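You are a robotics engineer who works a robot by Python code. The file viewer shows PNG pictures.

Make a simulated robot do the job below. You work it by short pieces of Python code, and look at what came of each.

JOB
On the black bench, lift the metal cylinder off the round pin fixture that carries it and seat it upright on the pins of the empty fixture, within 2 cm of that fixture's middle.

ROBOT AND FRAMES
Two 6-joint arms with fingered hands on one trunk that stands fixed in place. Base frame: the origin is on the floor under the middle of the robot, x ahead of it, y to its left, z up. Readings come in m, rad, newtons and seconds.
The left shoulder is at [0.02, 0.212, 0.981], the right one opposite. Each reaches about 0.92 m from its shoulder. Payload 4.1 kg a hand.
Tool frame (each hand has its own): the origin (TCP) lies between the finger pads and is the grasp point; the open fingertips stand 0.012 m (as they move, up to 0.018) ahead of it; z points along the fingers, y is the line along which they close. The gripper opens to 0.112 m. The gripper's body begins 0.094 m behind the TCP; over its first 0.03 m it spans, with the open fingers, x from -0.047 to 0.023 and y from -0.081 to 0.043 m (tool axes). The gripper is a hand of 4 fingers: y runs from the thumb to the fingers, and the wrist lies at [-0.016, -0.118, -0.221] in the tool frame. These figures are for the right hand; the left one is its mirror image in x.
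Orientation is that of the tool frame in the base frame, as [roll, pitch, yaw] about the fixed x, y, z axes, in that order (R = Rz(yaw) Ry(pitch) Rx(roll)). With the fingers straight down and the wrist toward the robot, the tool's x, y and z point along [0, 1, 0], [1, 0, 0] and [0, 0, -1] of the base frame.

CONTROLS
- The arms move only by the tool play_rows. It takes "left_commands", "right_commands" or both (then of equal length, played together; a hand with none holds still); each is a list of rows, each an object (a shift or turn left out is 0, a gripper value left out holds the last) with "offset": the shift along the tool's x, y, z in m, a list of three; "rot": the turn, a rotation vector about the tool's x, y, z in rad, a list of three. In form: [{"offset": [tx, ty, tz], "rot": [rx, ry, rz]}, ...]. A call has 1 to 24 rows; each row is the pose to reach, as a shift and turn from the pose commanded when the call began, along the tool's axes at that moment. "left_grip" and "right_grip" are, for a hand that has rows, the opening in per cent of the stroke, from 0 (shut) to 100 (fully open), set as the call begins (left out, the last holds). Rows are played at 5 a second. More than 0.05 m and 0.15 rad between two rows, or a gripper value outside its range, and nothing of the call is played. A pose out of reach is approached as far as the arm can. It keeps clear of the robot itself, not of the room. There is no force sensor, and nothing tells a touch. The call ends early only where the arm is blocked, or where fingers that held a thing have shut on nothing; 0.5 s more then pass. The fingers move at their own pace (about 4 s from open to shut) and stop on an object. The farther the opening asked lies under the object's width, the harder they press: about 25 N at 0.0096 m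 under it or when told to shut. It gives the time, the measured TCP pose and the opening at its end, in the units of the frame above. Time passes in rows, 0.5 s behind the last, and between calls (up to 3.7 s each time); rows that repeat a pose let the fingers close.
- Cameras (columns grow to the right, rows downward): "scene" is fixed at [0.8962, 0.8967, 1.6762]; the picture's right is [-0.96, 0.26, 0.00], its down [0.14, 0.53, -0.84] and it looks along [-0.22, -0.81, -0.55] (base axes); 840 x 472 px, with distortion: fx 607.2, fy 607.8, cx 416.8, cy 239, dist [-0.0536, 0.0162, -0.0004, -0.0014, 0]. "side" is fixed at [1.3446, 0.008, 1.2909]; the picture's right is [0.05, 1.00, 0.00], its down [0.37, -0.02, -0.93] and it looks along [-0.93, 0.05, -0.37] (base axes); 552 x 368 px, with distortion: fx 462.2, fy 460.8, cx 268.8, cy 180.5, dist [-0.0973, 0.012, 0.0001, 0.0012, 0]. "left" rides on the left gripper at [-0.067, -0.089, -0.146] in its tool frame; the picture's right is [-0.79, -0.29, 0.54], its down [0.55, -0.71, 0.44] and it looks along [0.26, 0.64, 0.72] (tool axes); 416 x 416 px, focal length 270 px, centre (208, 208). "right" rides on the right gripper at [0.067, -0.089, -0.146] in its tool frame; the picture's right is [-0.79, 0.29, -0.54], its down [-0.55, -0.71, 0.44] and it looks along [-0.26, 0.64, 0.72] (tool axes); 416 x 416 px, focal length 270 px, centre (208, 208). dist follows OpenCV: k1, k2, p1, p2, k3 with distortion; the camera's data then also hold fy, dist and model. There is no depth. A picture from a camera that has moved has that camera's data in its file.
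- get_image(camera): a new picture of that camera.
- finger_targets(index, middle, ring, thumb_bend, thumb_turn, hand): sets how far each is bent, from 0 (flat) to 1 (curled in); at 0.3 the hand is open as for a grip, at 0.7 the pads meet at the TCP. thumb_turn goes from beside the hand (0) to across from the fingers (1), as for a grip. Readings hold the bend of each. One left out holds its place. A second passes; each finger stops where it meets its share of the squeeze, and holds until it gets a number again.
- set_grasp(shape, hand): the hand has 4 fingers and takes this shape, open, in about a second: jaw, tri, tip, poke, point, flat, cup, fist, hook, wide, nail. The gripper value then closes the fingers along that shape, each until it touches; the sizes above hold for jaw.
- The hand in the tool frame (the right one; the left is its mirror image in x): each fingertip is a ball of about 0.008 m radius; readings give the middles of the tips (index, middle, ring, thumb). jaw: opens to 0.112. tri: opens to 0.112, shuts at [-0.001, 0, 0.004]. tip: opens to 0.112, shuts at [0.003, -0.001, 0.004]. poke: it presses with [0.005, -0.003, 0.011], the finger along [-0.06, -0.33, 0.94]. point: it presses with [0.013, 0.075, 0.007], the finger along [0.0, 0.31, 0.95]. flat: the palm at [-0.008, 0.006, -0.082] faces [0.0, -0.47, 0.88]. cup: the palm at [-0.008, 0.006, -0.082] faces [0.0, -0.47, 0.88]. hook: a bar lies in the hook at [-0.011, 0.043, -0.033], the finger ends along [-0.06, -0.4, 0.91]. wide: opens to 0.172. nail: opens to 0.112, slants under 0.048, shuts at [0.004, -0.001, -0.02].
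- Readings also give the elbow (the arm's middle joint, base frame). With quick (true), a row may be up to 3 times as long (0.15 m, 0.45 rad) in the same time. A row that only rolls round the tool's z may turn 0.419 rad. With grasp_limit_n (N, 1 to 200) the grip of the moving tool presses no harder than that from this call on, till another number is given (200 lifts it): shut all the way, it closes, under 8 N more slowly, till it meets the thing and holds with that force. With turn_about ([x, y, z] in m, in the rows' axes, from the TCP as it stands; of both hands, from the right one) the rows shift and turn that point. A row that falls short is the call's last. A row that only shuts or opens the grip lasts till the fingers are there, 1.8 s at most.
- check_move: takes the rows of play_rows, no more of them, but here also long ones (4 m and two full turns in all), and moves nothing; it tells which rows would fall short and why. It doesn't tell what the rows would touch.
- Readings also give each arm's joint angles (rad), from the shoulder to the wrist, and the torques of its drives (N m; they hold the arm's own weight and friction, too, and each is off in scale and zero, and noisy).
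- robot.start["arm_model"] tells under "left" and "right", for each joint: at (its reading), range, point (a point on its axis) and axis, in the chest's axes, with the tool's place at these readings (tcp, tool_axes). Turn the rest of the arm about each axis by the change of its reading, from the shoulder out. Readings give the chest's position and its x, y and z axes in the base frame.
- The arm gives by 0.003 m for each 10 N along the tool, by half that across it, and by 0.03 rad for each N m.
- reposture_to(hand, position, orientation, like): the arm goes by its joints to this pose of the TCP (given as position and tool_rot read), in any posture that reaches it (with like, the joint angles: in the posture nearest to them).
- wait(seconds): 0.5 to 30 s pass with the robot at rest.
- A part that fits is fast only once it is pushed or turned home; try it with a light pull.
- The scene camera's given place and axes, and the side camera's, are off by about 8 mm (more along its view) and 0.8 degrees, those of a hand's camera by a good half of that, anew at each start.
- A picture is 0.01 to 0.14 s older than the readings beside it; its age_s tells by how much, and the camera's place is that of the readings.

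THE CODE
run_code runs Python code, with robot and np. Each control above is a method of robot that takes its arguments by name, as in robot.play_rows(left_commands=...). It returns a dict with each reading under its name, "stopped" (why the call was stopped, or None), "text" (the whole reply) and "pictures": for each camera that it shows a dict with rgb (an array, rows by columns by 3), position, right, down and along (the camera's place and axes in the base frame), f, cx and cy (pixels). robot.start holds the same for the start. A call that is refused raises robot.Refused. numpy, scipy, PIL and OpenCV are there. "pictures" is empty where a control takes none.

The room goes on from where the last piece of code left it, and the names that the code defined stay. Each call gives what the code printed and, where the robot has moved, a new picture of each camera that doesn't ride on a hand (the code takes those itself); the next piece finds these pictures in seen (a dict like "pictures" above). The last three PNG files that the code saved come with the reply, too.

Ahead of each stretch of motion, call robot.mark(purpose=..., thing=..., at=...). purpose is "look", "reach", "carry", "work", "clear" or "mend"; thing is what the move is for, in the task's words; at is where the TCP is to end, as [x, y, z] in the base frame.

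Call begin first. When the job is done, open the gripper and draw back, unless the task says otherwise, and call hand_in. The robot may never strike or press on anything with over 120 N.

Request:
begin()

```text
The code runs in /workdir/runs/start0.
clock: 0.0
left_position: [0.5499, 0.222, 1.1255]
left_tool_rot: [3.141, 0.001, 1.629]
left_finger_gap: 0.1118
left_shape: jaw
left_bend: [0.3, 0.3, 0.3, 0.3, 0.97]
left_fingertips: [[-0.0118, 0.0638, 0.0046], [0.0113, 0.064, 0.0038], [0.034, 0.0641, -0.0002], [-0.0004, -0.0648, 0.0024]]
left_joint angles: [-0.367, 0.262, 0.0, 1.573, -0.702, 0.892, 0.642]
left_joint torques: [-6.09, -13.44, -1.61, -9.55, -1.31, -1.24, 0.12]
left_elbow: [0.1436, 0.2894, 1.3266]
right_position: [0.4829, -0.1381, 1.1698]
right_tool_rot: [3.14, -0.001, 1.629]
right_finger_gap: 0.1113
right_shape: jaw
right_bend: [0.3, 0.3, 0.3, 0.3, 0.97]
right_fingertips: [[0.0115, 0.0631, 0.004], [-0.0102, 0.0636, 0.0042], [-0.034, 0.0638, -0.0008], [0.0001, -0.0639, 0.0021]]
right_joint angles: [-0.618, 0.173, 0.0, 1.635, -0.691, 1.025, 0.721]
right_joint torques: [-4.79, -8.17, -1.5, -7.48, -1.53, -0.72, -0.01]
right_elbow: [0.1036, -0.2824, 1.3386]
chest position: [-0.0004, -0.0006, 0.9815]
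chest axes: [[1.0, 0.0, 0.0], [0.0, 1.0, 0.0], [0.0, 0.0, 1.0]]
at 0 s; pictures: scene, side
```

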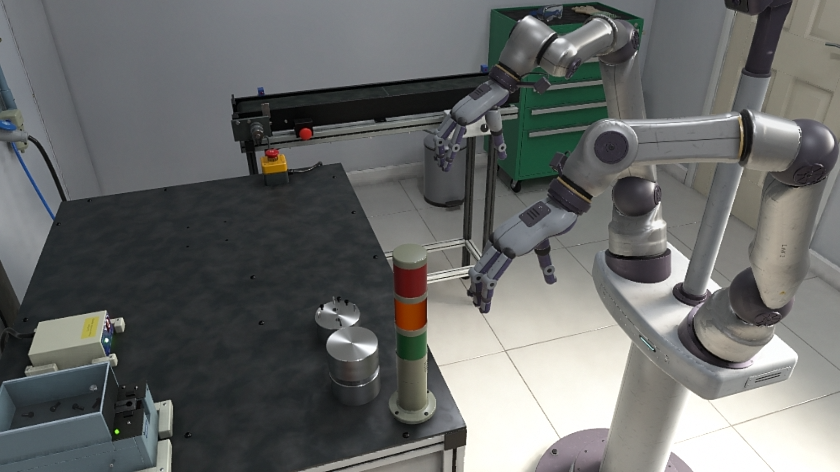

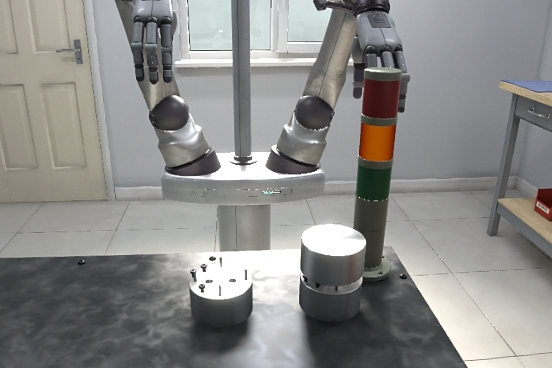

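```python
import cv2, json
from PIL import Image
S=robot.start
print(S.keys())
print(S['arm_model'])
for k,p in S['pictures'].items():
    print(k,{a:b for a,b in p.items() if a!='rgb'})
def crop(p,box,s,name):
    im=Image.fromarray(p['rgb']).crop(box); im=im.resize((im.width*s,im.height*s),Image.BICUBIC); im.save(name)
crop(S['pictures']['scene'],(290,230,460,440),5,'a.png')
crop(S['pictures']['side'],(170,200,410,340),5,'b.png')
l=robot.get_image(camera='left'); r=robot.get_image(camera='right')
print(l.keys())
L0=l['pictures']['left'];R0=r['pictures']['right']
for p in (L0,R0): print({a:b for a,b in p.items() if a!='rgb'})
Image.fromarray(np.hstack([L0['rgb'],R0['rgb']])).resize((1664,832),Image.BICUBIC).save('c.png')
```

```text
dict_keys(['stopped', 'text', 'clock', 'left_position', 'left_tool_rot', 'left_finger_gap', 'left_shape', 'left_bend', 'left_fingertips', 'left_joint angles', 'left_joint torques', 'left_elbow', 'right_position', 'right_tool_rot', 'right_finger_gap', 'right_shape', 'right_bend', 'right_fingertips', 'right_joint angles', 'right_joint torques', 'right_elbow', 'chest position', 'chest axes', 'pictures', 'arm_model'])
{'left': {'at': [-0.36704, 0.26145, 0.0, 1.57341, -0.7011, 0.89186, 0.64246], 'range': [[-2.25147, 2.25147], [-1.46608, 2.05949], [0.0, 0.0], [0.03491, 2.56563], [-2.86234, 2.86234], [-2.00713, 2.00713], [-3.00197, 3.00197]], 'point': [[0.02, 0.1566, -0.1514], [0.02, 0.2119, 0.0], [0.0469, 0.2392, 0.1049], [0.1425, 0.2878, 0.3451], [0.2323, 0.2593, 0.3679], [0.4314, 0.2318, 0.3664], [0.4735, 0.2343, 0.3105]], 'axis': [[0.0, 0.3429, 0.9394], [0.3588, 0.8768, -0.3201], [0.0, 0.0, 0.0], [0.3588, 0.8768, -0.3201], [-0.9011, 0.4148, 0.1263], [0.4312, 0.8268, 0.3611], [-0.6012, -0.0351, 0.7984]], 'slides': [False, False, False, False, False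, False, False], 'tcp': [0.5504, 0.2223, 0.145], 'tool_axes': [[-0.0578, 0.9983, 0.0003], [0.9983, 0.0578, 0.0004], [0.0004, 0.0004, -1.0]]}, 'right': {'at': [-0.61802, 0.17349, 0.0, 1.63607, -0.69167, 1.02364, 0.7203], 'range': [[-2.25147, 2.25147], [-1.46608, 2.05949], [0.0, 0.0], [0.03491, 2.56563], [-2.86234, 2.86234], [-2.00713, 2.00713], [-3.00197, 3.00197]], 'point': [[0.02, -0.1566, -0.1514], [0.02, -0.2119, 0.0], [0.0357, -0.2391, 0.1072], [0.1015, -0.281, 0.3584], [0.1797, -0.2337, 0.3906], [0.3665, -0.1622, 0.4099], [0.4085, -0.1598, 0.354]], 'axis': [[0.0, 0.3429, -0.9394], [-0.5795, 0.7656, 0.2795], [0.0, 0.0, 0.0], [-0.5795, 0.7656, 0.2795], [0.7919, 0.61, -0.0291], [-0.5693, 0.72, -0.397], [0.6008, 0.0347, -0.7987]], 'slides': [False, False, False, False, False, False, False], 'tcp': [0.4835, -0.1389, 0.1885], 'tool_axes': [[-0.0576, 0.9983, 0.0], [0.9984, 0.0576, 0.0], [0.0, 0.0, -1.0]]}}
scene {'position': array([0.8962, 0.8967, 1.6762]), 'right': array([-0.9647,  0.2635,  0.    ]), 'down': array([ 0.1446,  0.5293, -0.8361]), 'along': array([-0.2203, -0.8065, -0.5487]), 'f': 607.2, 'cx': 416.8, 'cy': 239.0, 'fy': 607.8, 'dist': array([-0.0536,  0.0162, -0.0004, -0.0014,  0.    ]), 'model': 'radial', 'age_s': 0.061}
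right {'position': array([ 0.3911, -0.0775,  1.3143]), 'right': array([ 0.3298, -0.7748,  0.5394]), 'down': array([-0.6766, -0.5924, -0.4373]), 'along': array([ 0.6584, -0.2208, -0.7196]), 'f': 270.1, 'cx': 208.0, 'cy': 208.0, 'age_s': 0.031}
left {'position': array([0.4663, 0.1495, 1.2726]), 'right': array([-0.241 , -0.8065, -0.5399]), 'down': array([-0.7406,  0.5124, -0.4348]), 'along': array([ 0.6272,  0.2951, -0.7207]), 'f': 270.1, 'cx': 208.0, 'cy': 208.0, 'age_s': 0.044}
side {'position': array([1.3446, 0.008 , 1.2909]), 'right': array([0.0531, 0.9986, 0.    ]), 'down': array([ 0.3681, -0.0196, -0.9296]), 'along': array([-0.9283,  0.0493, -0.3686]), 'f': 462.2, 'cx': 268.8, 'cy': 180.5, 'fy': 460.8, 'dist': array([-0.0973,  0.012 ,  0.0001,  0.0012,  0.    ]), 'model': 'radial', 'age_s': 0.114}
dict_keys(['stopped', 'text', 'taken', 'pictures'])
{'position': array([0.4663, 0.1495, 1.2726]), 'right': array([-0.241 , -0.8065, -0.5399]), 'down': array([-0.7406,  0.5124, -0.4348]), 'along': array([ 0.6272,  0.2951, -0.7207]), 'f': 270.1, 'cx': 208.0, 'cy': 208.0, 'age_s': 0.044}
{'position': array([ 0.3911, -0.0775,  1.3143]), 'right': array([ 0.3298, -0.7748,  0.5394]), 'down': array([-0.6766, -0.5924, -0.4373]), 'along': array([ 0.6584, -0.2208, -0.7196]), 'f': 270.1, 'cx': 208.0, 'cy': 208.0, 'age_s': 0.031}
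at 0 s; pictures: a.png, b.png, c.png
```

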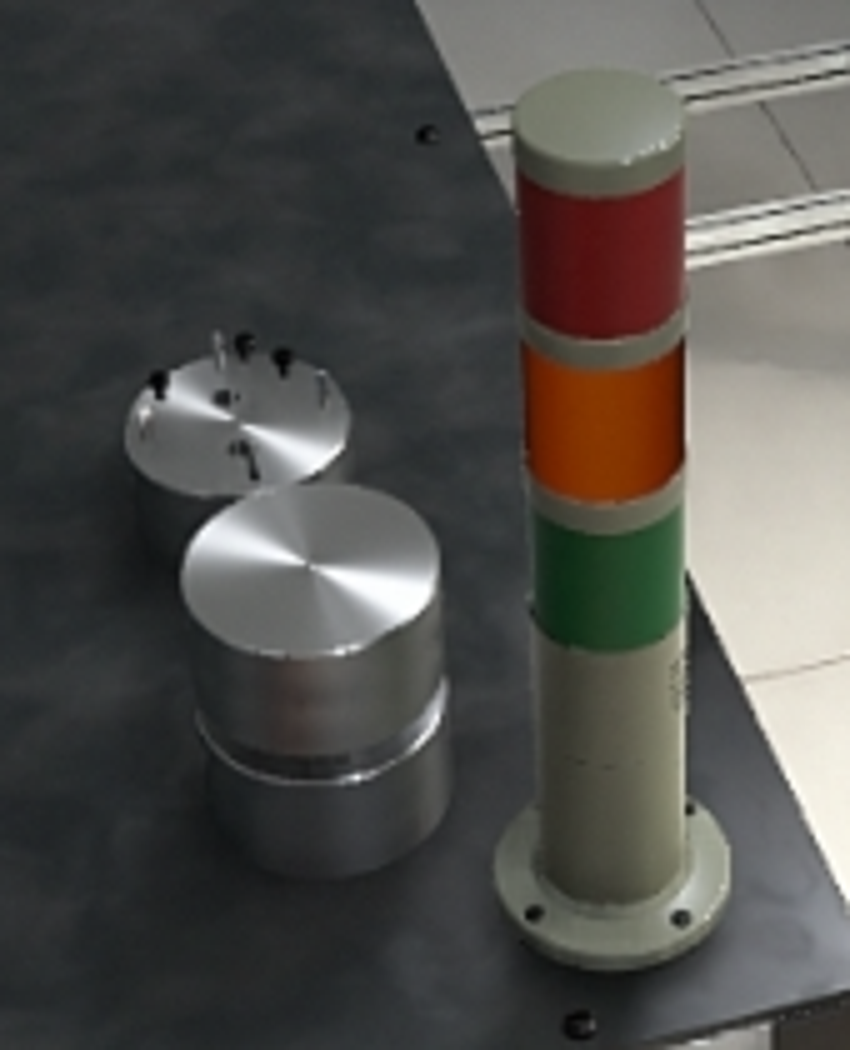

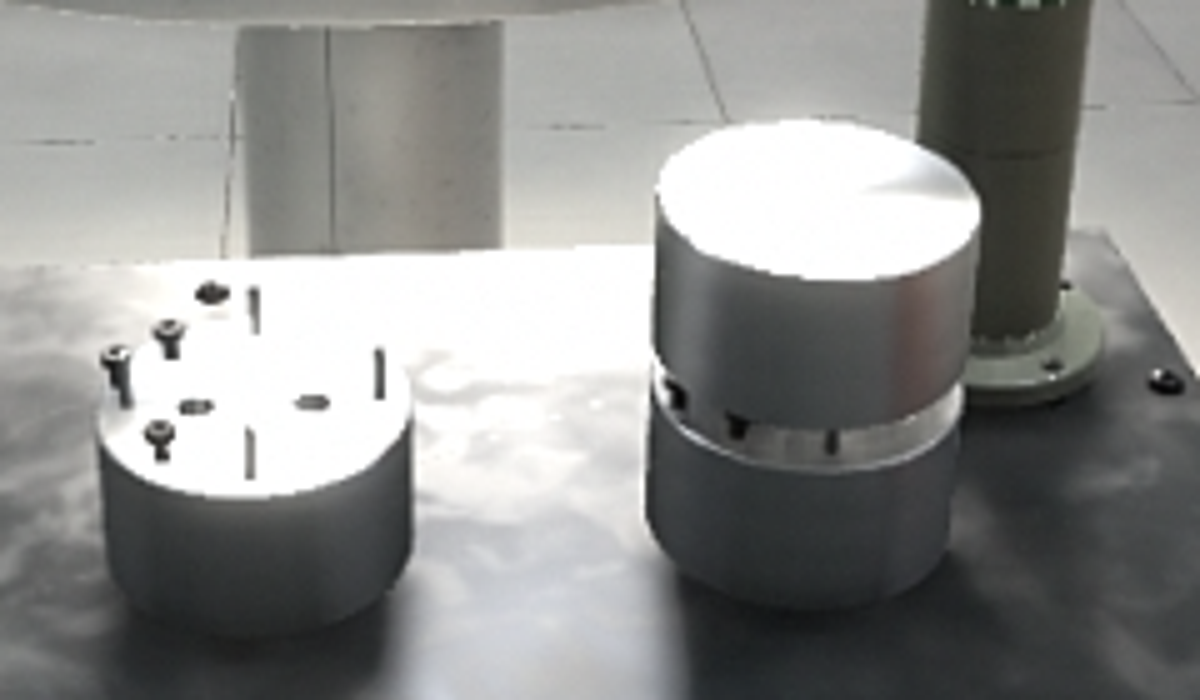

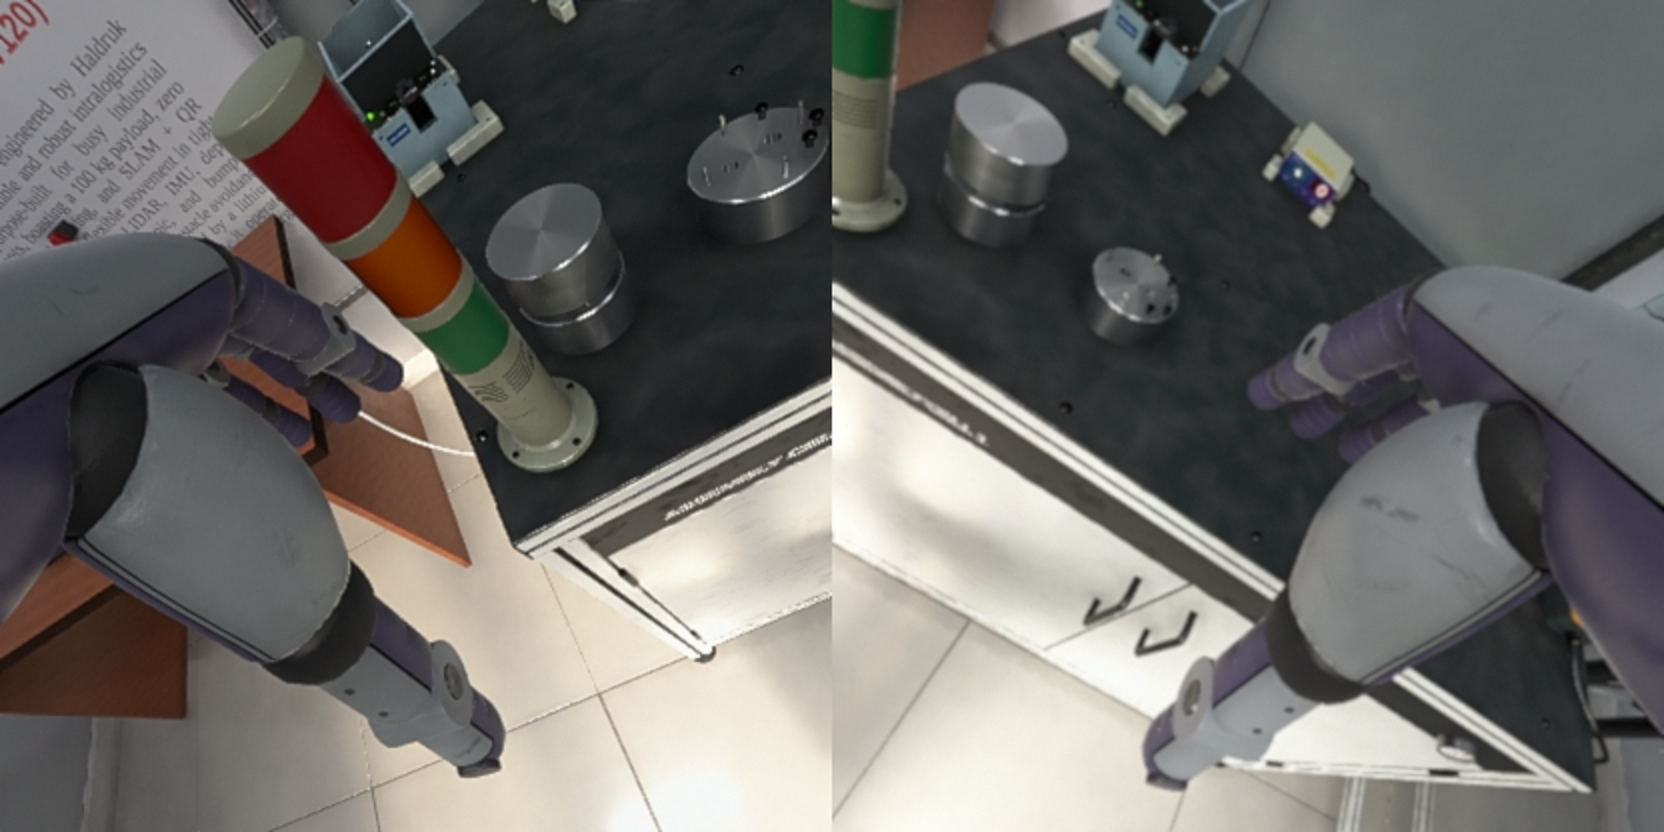

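```python
from scipy.optimize import least_squares
from scipy.spatial.transform import Rotation as Rot
C={'scene':S['pictures']['scene'],'side':S['pictures']['side'],'left':L0,'right':R0}
def KD(p):
    return np.array([[p['f'],0,p['cx']],[0,p.get('fy',p['f']),p['cy']],[0,0,1.]]),np.array(p.get('dist',np.zeros(5)),float)
def RM(p): return np.array([p['right'],p['down'],p['along']],float)
def ray(p,uv):
    K,D=KD(p); x=cv2.undistortPoints(np.array([[uv]],float),K,D)[0,0]
    d=RM(p).T@np.array([x[0],x[1],1]); return d/np.linalg.norm(d)
def proj(p,X):
    X=np.atleast_2d(X); K,D=KD(p); Xc=(X-p['position'])@RM(p).T
    return cv2.projectPoints(Xc,np.zeros(3),np.zeros(3),K,D)[0][:,0]
def tri(obs,CC=None):
    CC=CC or C
    A=np.zeros((3,3));b=np.zeros(3)
    for k,uv in obs.items():
        d=ray(CC[k],uv);M=np.eye(3)-np.outer(d,d);A+=M;b+=M@CC[k]['position']
    X=np.linalg.solve(A,b)
    return X,{k:np.round(proj(CC[k],X)[0]-uv,1) for k,uv in obs.items()}
np.set_printoptions(precision=4,suppress=True)
print(tri({'scene':(352,343.4),'side':(333.6,239.2),'left':(270.5,114.5),'right':(90,62)}))
print(tri({'scene':(337.6,314.8),'side':(221,280.8),'left':(375.5,75.5),'right':(151.5,142.5)}))
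print(tri({'scene':(410,253.5),'side':(383,71),'left':(129,43)}))
print('bolt',tri({'scene':(406,435),'side':(403,276),'left':(241.5,218)}))
print('bolt',tri({'scene':(375.6,257),'side':(212.4,258.6),'right':(117,204)}))
crop(L0,(230,30,416,190),6,'a.png')
crop(R0,(40,30,200,190),6,'b.png')
crop(C['scene'],(305,285,390,410),9,'c.png')
```

```text
(array([0.8022, 0.1277, 0.9803]), {'scene': array([-1.6, -8.8]), 'side': array([2.2, 5.2]), 'left': array([-1.,  7.]), 'right': array([-0.1, -1.1])})
(array([ 0.8049, -0.0287,  0.9194]), {'scene': array([-0.7, -9.2]), 'side': array([0.7, 5.8]), 'left': array([-2.7,  9.6]), 'right': array([-0.1, -1.9])})
(array([0.7199, 0.2019, 1.1976]), {'scene': array([-2.4, -9.6]), 'side': array([3.4, 2.1]), 'left': array([ 4.6, 13.3])})
bolt (array([0.7417, 0.2587, 0.876 ]), {'scene': array([-0.9, -6.9]), 'side': array([3.3, 4.2]), 'left': array([-0.7,  3.4])})
bolt (array([ 0.6852, -0.0697,  0.9218]), {'scene': array([16.2, 25.5]), 'side': array([-13.2, -15.3]), 'right': array([ 22.2, -14.2])})
at 0 s; pictures: a.png, b.png, c.png
```

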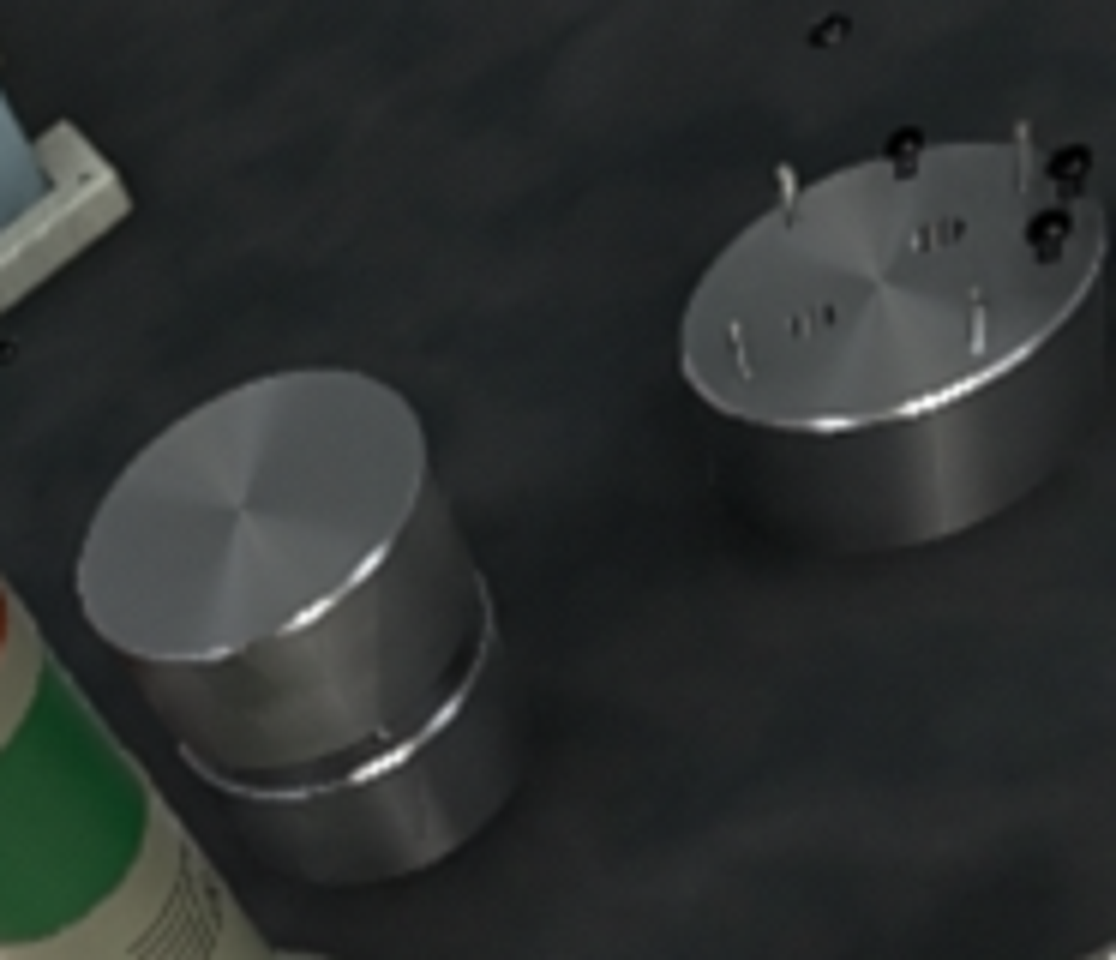

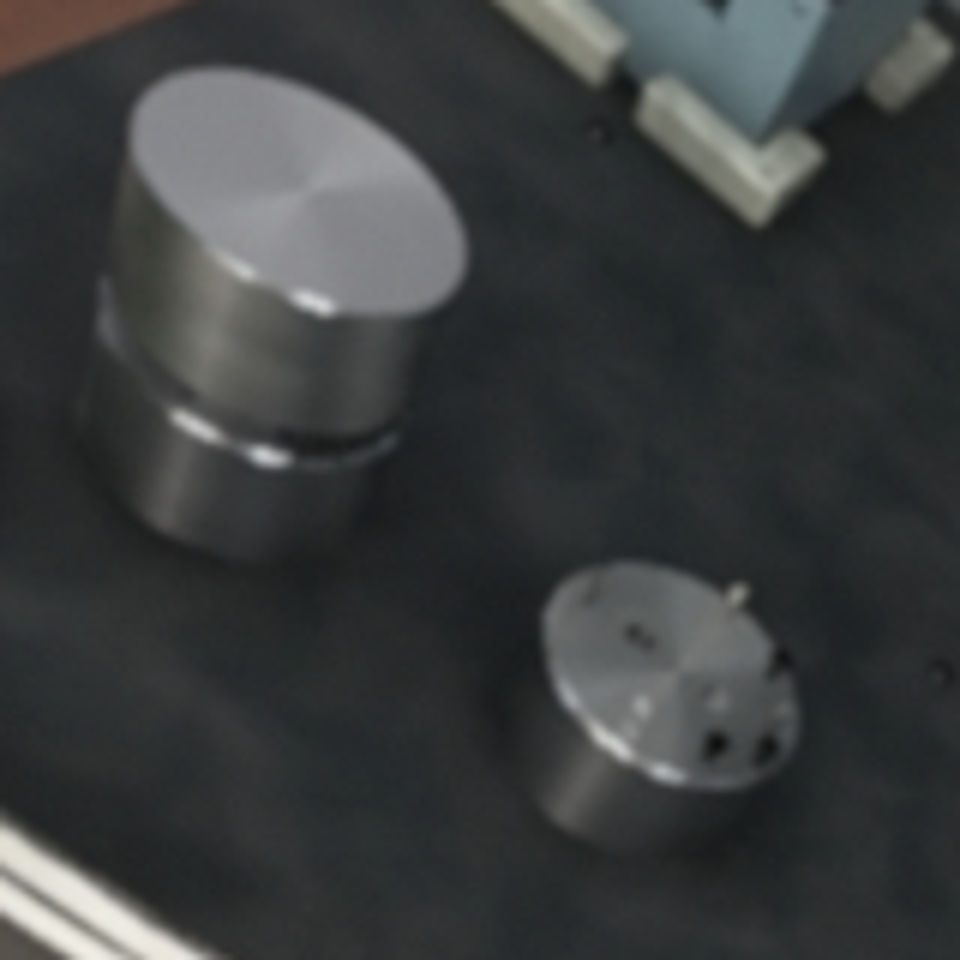

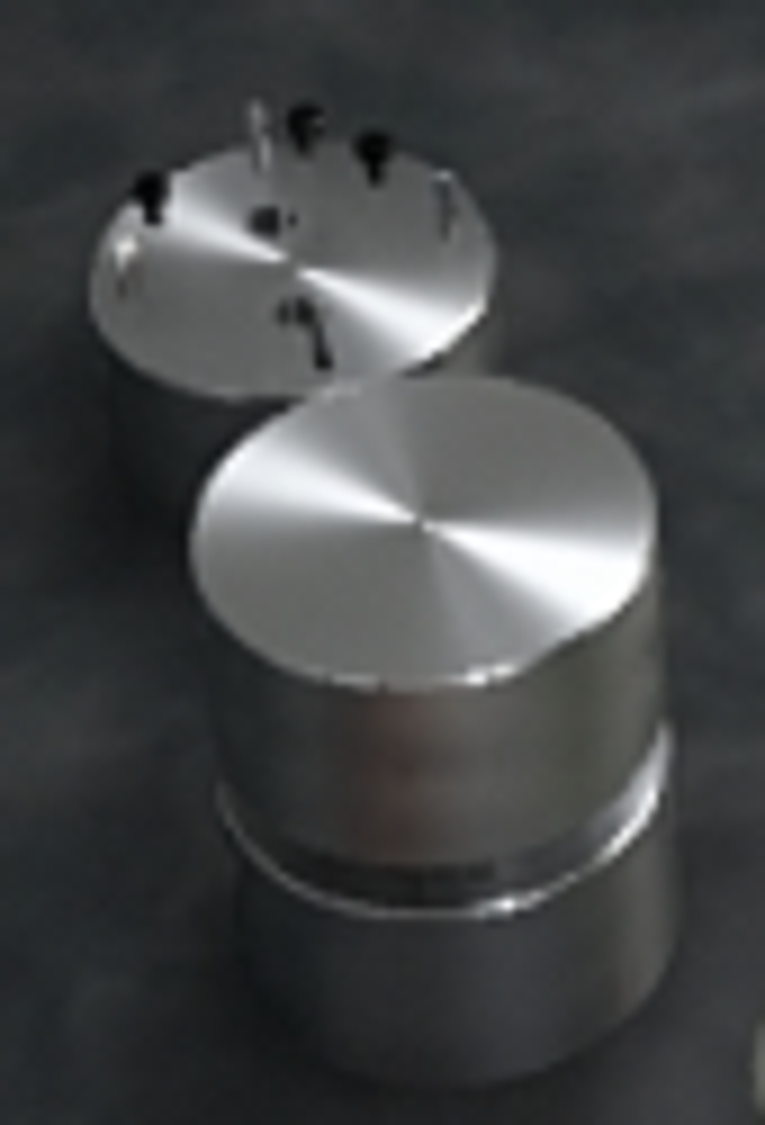

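```python
def pose(s,h): return np.array(s[h+'_position']),Rot.from_euler('xyz',s[h+'_tool_rot']).as_matrix()
def tips(s,h):
    p,R=pose(s,h); return p+np.array(s[h+'_fingertips'])@R.T
def over(p,box,s,pts=(),name=None,curves=(),gamma=1):
    im=Image.fromarray(p['rgb']).crop(box); im=np.array(im.resize((im.width*s,im.height*s),Image.BICUBIC))
    if gamma!=1: im=(255*(im/255.)**gamma).astype(np.uint8)
    f=lambda X:((proj(p,np.array(X,float))-box[:2])*s)
    if len(pts):
        for u in f(pts): cv2.circle(im,tuple(int(a) for a in u),3,(255,0,0),-1)
    for c in curves:
        cv2.polylines(im,[f(c).astype(np.int32)],False,(0,255,0),1)
    if name: Image.fromarray(im).save(name)
    return im
T=np.vstack([tips(S,'left'),tips(S,'right')]);print(T)
for k in C: print(k,proj(C[k],T))
over(C['scene'],(420,100,580,330),5,T,'a.png')
over(C['side'],(120,0,420,130),5,T,'b.png')
Image.fromarray(np.hstack([over(L0,(120,150,280,400),4,T[:4]),over(R0,(130,150,290,400),4,T[4:])])).save('c.png')
```

```text
[[ 0.6143  0.2139  1.1209]
 [ 0.6131  0.237   1.1217]
 [ 0.6119  0.2597  1.1257]
 [ 0.4852  0.2178  1.1231]
 [ 0.5452 -0.1229  1.1659]
 [ 0.547  -0.1446  1.1657]
 [ 0.5486 -0.1683  1.1707]
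 [ 0.4191 -0.1417  1.1676]]
scene [[477.6469 280.0838]
 [483.7463 288.6285]
 [490.1998 295.6242]
 [556.559  267.1114]
 [452.7165 154.7079]
 [448.4486 150.3364]
 [444.1335 143.2624]
 [509.2549 143.0529]]
side [[370.8974 110.4509]
 [384.5102 109.7543]
 [397.9283 107.1622]
 [355.3573  93.9738]
 [167.4762  78.0994]
 [154.66    78.6374]
 [140.3212  76.1497]
 [167.6746  67.1981]]
left [[  200.9791   194.997 ]
 [  178.8034   210.011 ]
 [  155.5142   222.6755]
 [  248.6954   374.1573]
 [ 1724.8109  -682.6219]
 [ 2028.0703  -875.4108]
 [ 2726.2748 -1342.1989]
 [-1844.5537   672.8915]]
right [[-104.4367  -83.2509]
 [-136.1066 -108.5182]
 [-171.2314 -140.5485]
 [-396.8387 -103.5672]
 [ 215.4266  192.5668]
 [ 235.9575  207.0942]
 [ 261.3258  219.9846]
 [ 168.6318  370.7137]]
at 0 s; pictures: a.png, b.png, c.png
```

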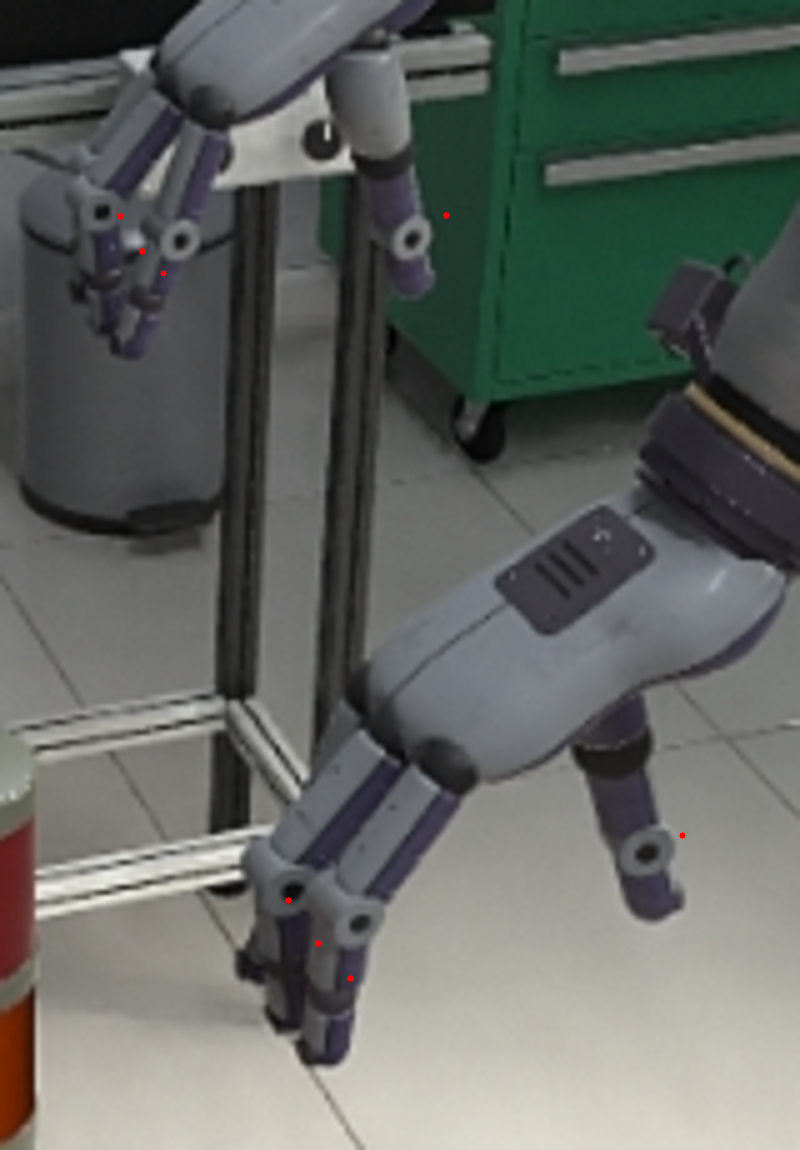

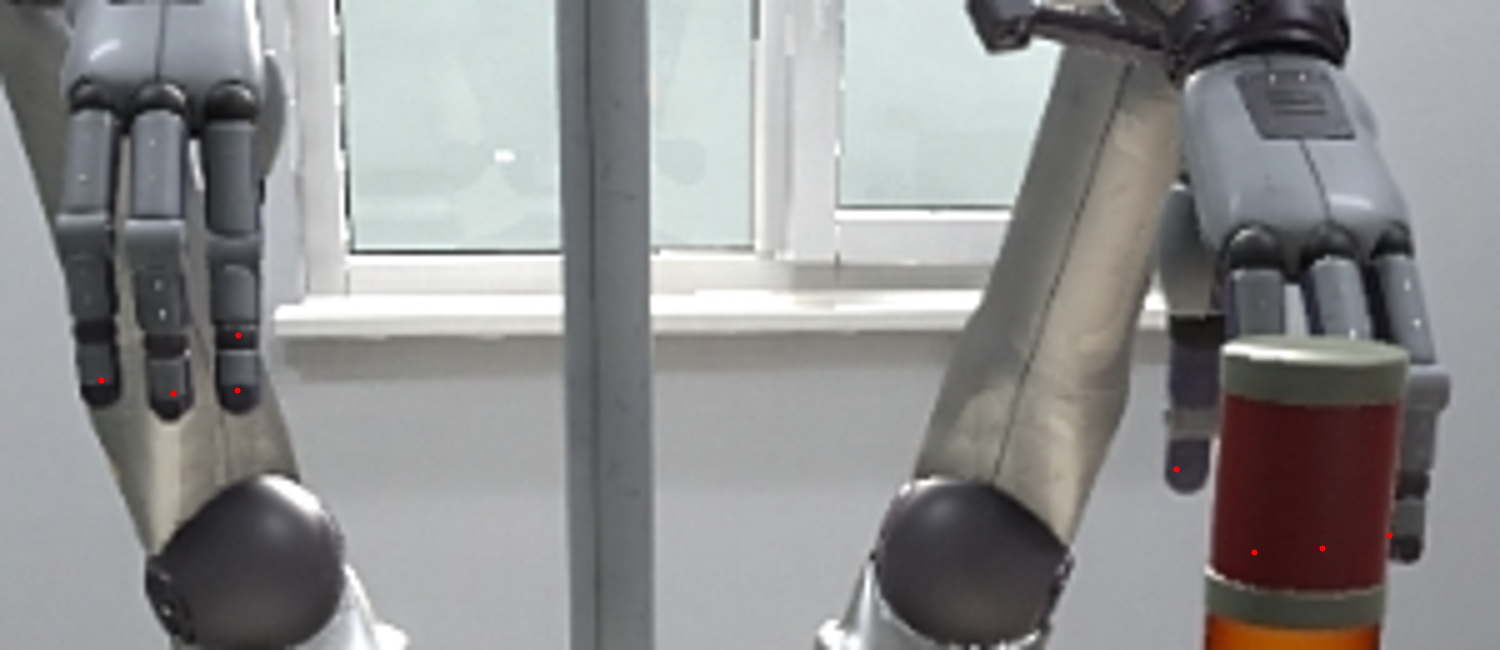

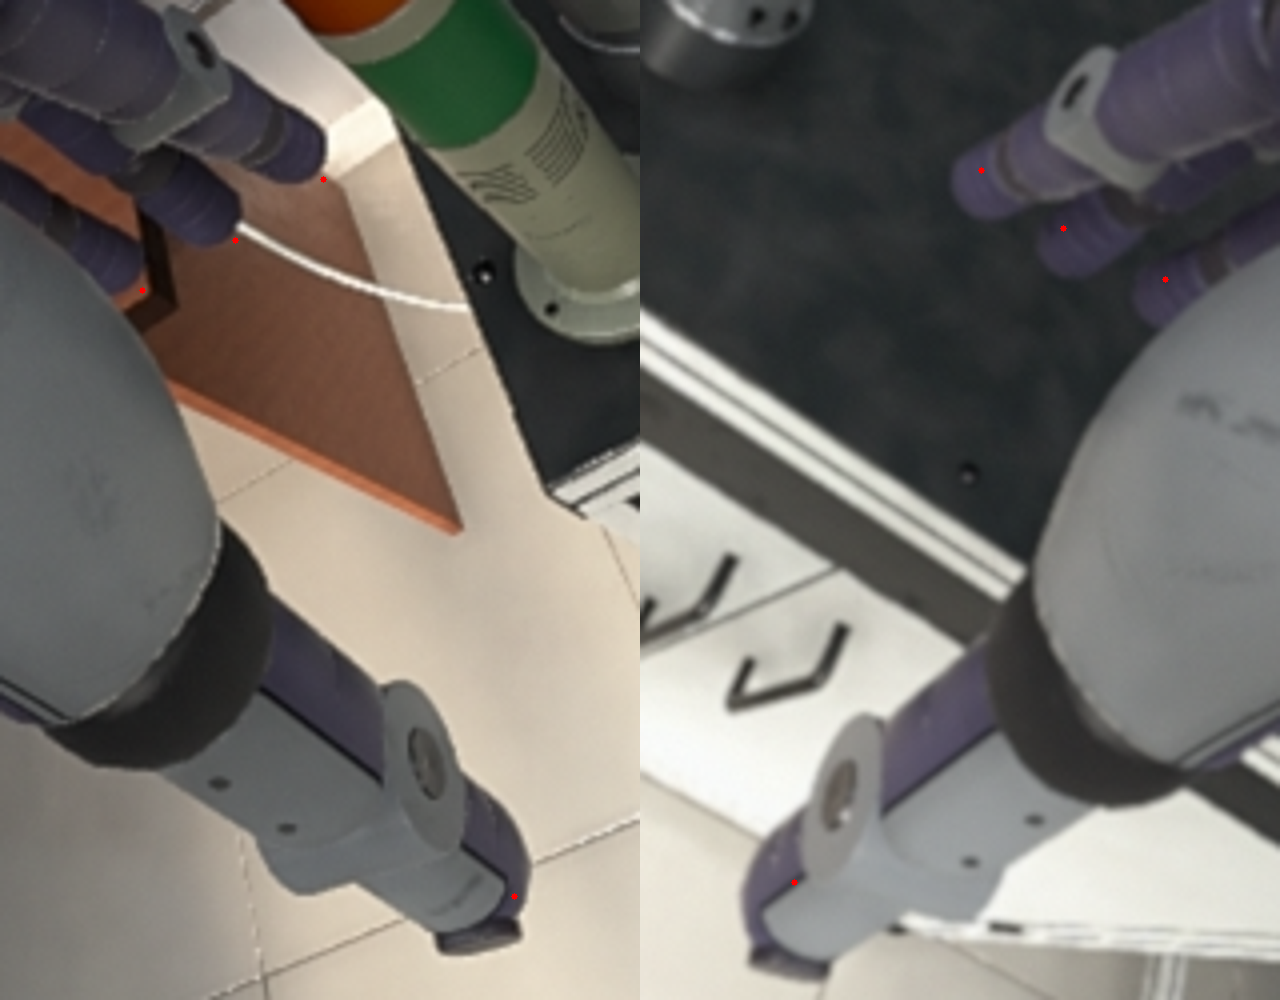

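```python
z=lambda o,s:(lambda u,v:(o[0]+u/s,o[1]+v/s))
zl,zr,zc,zs=z((230,30),6),z((40,30),6),z((305,285),9),z((170,200),5)
tie={
'cyl':{'left':zl(243,513),'right':zr(306,192),'scene':zc(420,522),'side':zs(818,197)},
'fix':{'left':zl(880,280),'right':zr(677,668),'scene':zc(293,267),'side':zs(254,404)},
'A':{'left':zl(903,145),'right':zr(780,660),'scene':zc(151,187),'side':zs(159,432)},
'B':{'left':zl(1070,162),'right':zr(765,748),'scene':zc(305,120),'side':zs(116,356)},
'C':{'left':zl(1049,227),'right':zr(715,743),'scene':zc(373,147),'side':zs(169,330)},
'pxt':{'left':zl(785,168),'right':zr(740,590),'scene':zc(122,243),'side':zs(250,428)},
'pxb':{'left':zl(792,222),'scene':zc(128,298),'side':zs(251,479)},
'mxt':{'left':zl(977,292),'scene':zc(445,176),'side':zs(254,288)},
'mxb':{'left':zl(978,352),'scene':zc(446,238),'side':zs(255,334)},
'pyt':{'left':zl(734,325),'scene':zc(315,310),'side':zs(379,349)},
'pyb':{'left':zl(747,378),'scene':zc(322,365),'side':zs(380,399)},
'myb':{'left':zl(1024,190),'scene':zc(263,170),'side':zs(126,407)},
'myt':{'left':zl(1022,124),'scene':zc(257,104)},
'b1':{'scene':(406,435),'side':(403,276.2),'left':(241.25,217.75)},
'b2':{'side':(212.4,258.6),'right':(117,204)},
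'b3':{'side':(81,262),'scene':(375.6,257),'right':(212,268.3)},
'b4':{'scene':(261,323),'left':(368.5,35),'right':(196.7,141.7)},
'b5':{'scene':(188,435),'left':(230.5,88),'right':(140,52)},
}
ctl={'scene':{2:(484.8,308),1:(477.8,301),3:(550,279.4),4:(446.6,167.6),7:(502.2,155.4)},
'side':{6:(139.8,77),5:(154.2,79.4),4:(167.6,78.2),3:(357.4,94.4),2:(400.4,108)},
'left':{0:(192.5,186.75),1:(170.75,202),2:(146.75,215),3:(237.5,366)},
'right':{4:(217,195.5),5:(239.25,210),6:(262,223),7:(171,374)}}
def adj(p,d):
    q=dict(p); M=RM(p); U,_,V=np.linalg.svd(M); M=U@V
    q['position']=p['position']+M.T@d[:3]; M=Rot.from_rotvec(d[3:]).as_matrix()@M
    q['right'],q['down'],q['along']=M; return q
names=list(C);tn=list(tie)
def res(x):
    r=[];CC={k:adj(C[k],x[6*i:6*i+6]) for i,k in enumerate(names)}
    for i,k in enumerate(names):
        f=1 if i<2 else .6
        r+=list(x[6*i:6*i+3]/(.006*f))+list(x[6*i+3:6*i+6]/(.01*f))
    P=x[24:].reshape(-1,3)
    for n,X in zip(tn,P):
        for k,uv in tie[n].items(): r+=list((proj(CC[k],X)[0]-uv)/.6)
    for k in ctl:
        for j,uv in ctl[k].items(): r+=list((proj(CC[k],T[j])[0]-uv)/(1.2 if k in('scene','side') else 2.5))
    zb=P[-5:,2]; r+=list((zb-zb.mean())/.001)
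    return np.array(r)
x0=np.r_[np.zeros(24),np.concatenate([tri(tie[n])[0] for n in tn])]
o=least_squares(res,x0,loss='soft_l1',x_scale=.01)
DC={k:o.x[6*i:6*i+6] for i,k in enumerate(names)};print(DC,o.cost)
CC={k:adj(C[k],DC[k]) for k in names}
P=dict(zip(tn,o.x[24:].reshape(-1,3)))
for n in tn: print(n,P[n],{k:np.round(proj(CC[k],P[n])[0]-uv,1) for k,uv in tie[n].items()})
for k in ctl: print(k,[np.round(proj(CC[k],T[j])[0]-uv,1) for j,uv in ctl[k].items()])
print(tri({'scene':(410,253.5),'side':(383,70),'left':(129,43)},CC))
```

```text
{'scene': array([ 0.0039, -0.0047, -0.0032, -0.0172, -0.0058, -0.0118]), 'side': array([-0.0027, -0.0023,  0.0088, -0.0003, -0.0016,  0.001 ]), 'left': array([ 0.0056,  0.0039,  0.0029,  0.0103, -0.0005,  0.0037]), 'right': array([-0.0015, -0.002 , -0.0007,  0.0007, -0.0001,  0.008 ])} 14.72414676404815
cyl [0.7909 0.1235 0.9861] {'left': array([-0.1, -0.3]), 'right': array([-0.1,  0.1]), 'scene': array([0.1, 0.2]), 'side': array([-0., -0.])}
fix [ 0.7945 -0.0307  0.9277] {'left': array([-0.2,  0.2]), 'right': array([-0.1,  0.5]), 'scene': array([-0.5, -0.1]), 'side': array([-0.1, -0.3])}
A [ 0.8205 -0.0541  0.9367] {'left': array([ 0.2, -0.2]), 'right': array([-0.2,  0.1]), 'scene': array([-0.2,  0.3]), 'side': array([ 0.2, -0.1])}
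B [ 0.7836 -0.0689  0.9368] {'left': array([0.1, 0.2]), 'right': array([ 0.3, -0.1]), 'scene': array([-0., -0.]), 'side': array([0.2, 0. ])}
C [ 0.7706 -0.0553  0.9367] {'left': array([ 0., -0.]), 'right': array([ 0. , -0.1]), 'scene': array([ 0.1, -0.1]), 'side': array([0. , 0.1])}
pxt [ 0.8293 -0.03    0.9432] {'left': array([-0.1,  0.8]), 'right': array([ 0.2, -0.3]), 'scene': array([-0. , -0.3]), 'side': array([-0.3, -0. ])}
pxb [ 0.8296 -0.0302  0.9275] {'left': array([-0. ,  0.1]), 'scene': array([-0.1, -0. ]), 'side': array([-0.1, -0.1])}
mxt [ 0.7592 -0.0318  0.9435] {'left': array([-0.1,  0.2]), 'scene': array([-0.2,  0.1]), 'side': array([-0.3, -0.2])}
mxb [ 0.759  -0.0315  0.927 ] {'left': array([ 0. , -0.3]), 'scene': array([ 0.4, -0.1]), 'side': array([0.2, 0.3])}
pyt [0.7936 0.0041 0.9434] {'left': array([-0.1,  0.1]), 'scene': array([-0. , -0.2]), 'side': array([-0.,  0.])}
pyb [0.7928 0.0038 0.9268] {'left': array([-0.1, -0.2]), 'scene': array([0.2, 0.4]), 'side': array([-0.2, -0.1])}
myb [ 0.7943 -0.0656  0.927 ] {'left': array([ 0.2, -0.2]), 'scene': array([-0. ,  0.2]), 'side': array([0.3, 0.1])}
myt [ 0.794  -0.065   0.9458] {'left': array([ 0. , -0.1]), 'scene': array([0.1, 0.2])}
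b1 [0.7318 0.2518 0.8821] {'scene': array([ 0.2, -0.2]), 'side': array([0. , 0.3]), 'left': array([-0.1, -0.1])}
b2 [ 0.6597 -0.0522  0.8819] {'side': array([-0.1, -0.1]), 'right': array([-0. , -0.1])}
b3 [ 0.6655 -0.2717  0.8824] {'side': array([0.3, 0.4]), 'scene': array([-0., -0.]), 'right': array([0.3, 0.2])}
b4 [ 0.9418 -0.104   0.8818] {'scene': array([ 0.2, -0.1]), 'left': array([-0.3, -0.2]), 'right': array([-0. ,  0.2])}
b5 [1.0787 0.1528 0.882 ] {'scene': array([-0.3, -0.3]), 'left': array([0.3, 0.4]), 'right': array([-0.2, -0.2])}
scene [array([-0.2,  0.3]), array([0.4, 0.4]), array([ 0.5, -0.6]), array([-0.4, -0. ]), array([ 0.1, -0.1])]
side [array([ 0. , -0.7]), array([ 0.1, -0.6]), array([-0.3,  0.1]), array([-0.4,  0.2]), array([-0.,  0.])]
left [array([1.3, 0.4]), array([0.7, 0.5]), array([1.2, 0.3]), array([0. , 0.4])]
right [array([ 0.3, -0.5]), array([-1.7, -0.5]), array([ 0.7, -0.4]), array([-0.7, -0.8])]
(array([0.7065, 0.1967, 1.2003]), {'scene': array([-0.3, -0.7]), 'side': array([-0. ,  0.2]), 'left': array([-0. ,  1.5])})
at 0 s; pictures: none, as the robot has not moved
```

```python
def circ(c,r,zz):
    a=np.linspace(0,2*np.pi,60); return np.c_[c[0]+r*np.cos(a),c[1]+r*np.sin(a),np.full(60,zz)]
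cy=P['cyl'];fx=np.array([.7942,-.0308,.9272]);li=np.array([.7065,.1967,1.2])
cur=[circ(cy,.0425,.986),circ(cy,.0425,.937),circ(cy,.044,.927),circ(cy,.044,.88),circ(fx,.044,.927),circ(fx,.044,.88),circ(li,.026,1.198),circ(li,.04,.885)]
over(CC['side'],(170,200,410,340),6,[],'a.png',cur)
over(CC['left'],(230,30,416,190),6,[],'b.png',cur,gamma=.7)
over(CC['scene'],(290,230,460,440),5,[],'c.png',cur,gamma=.7)
```

```text
at 0 s; pictures: a.png, b.png, c.png
```

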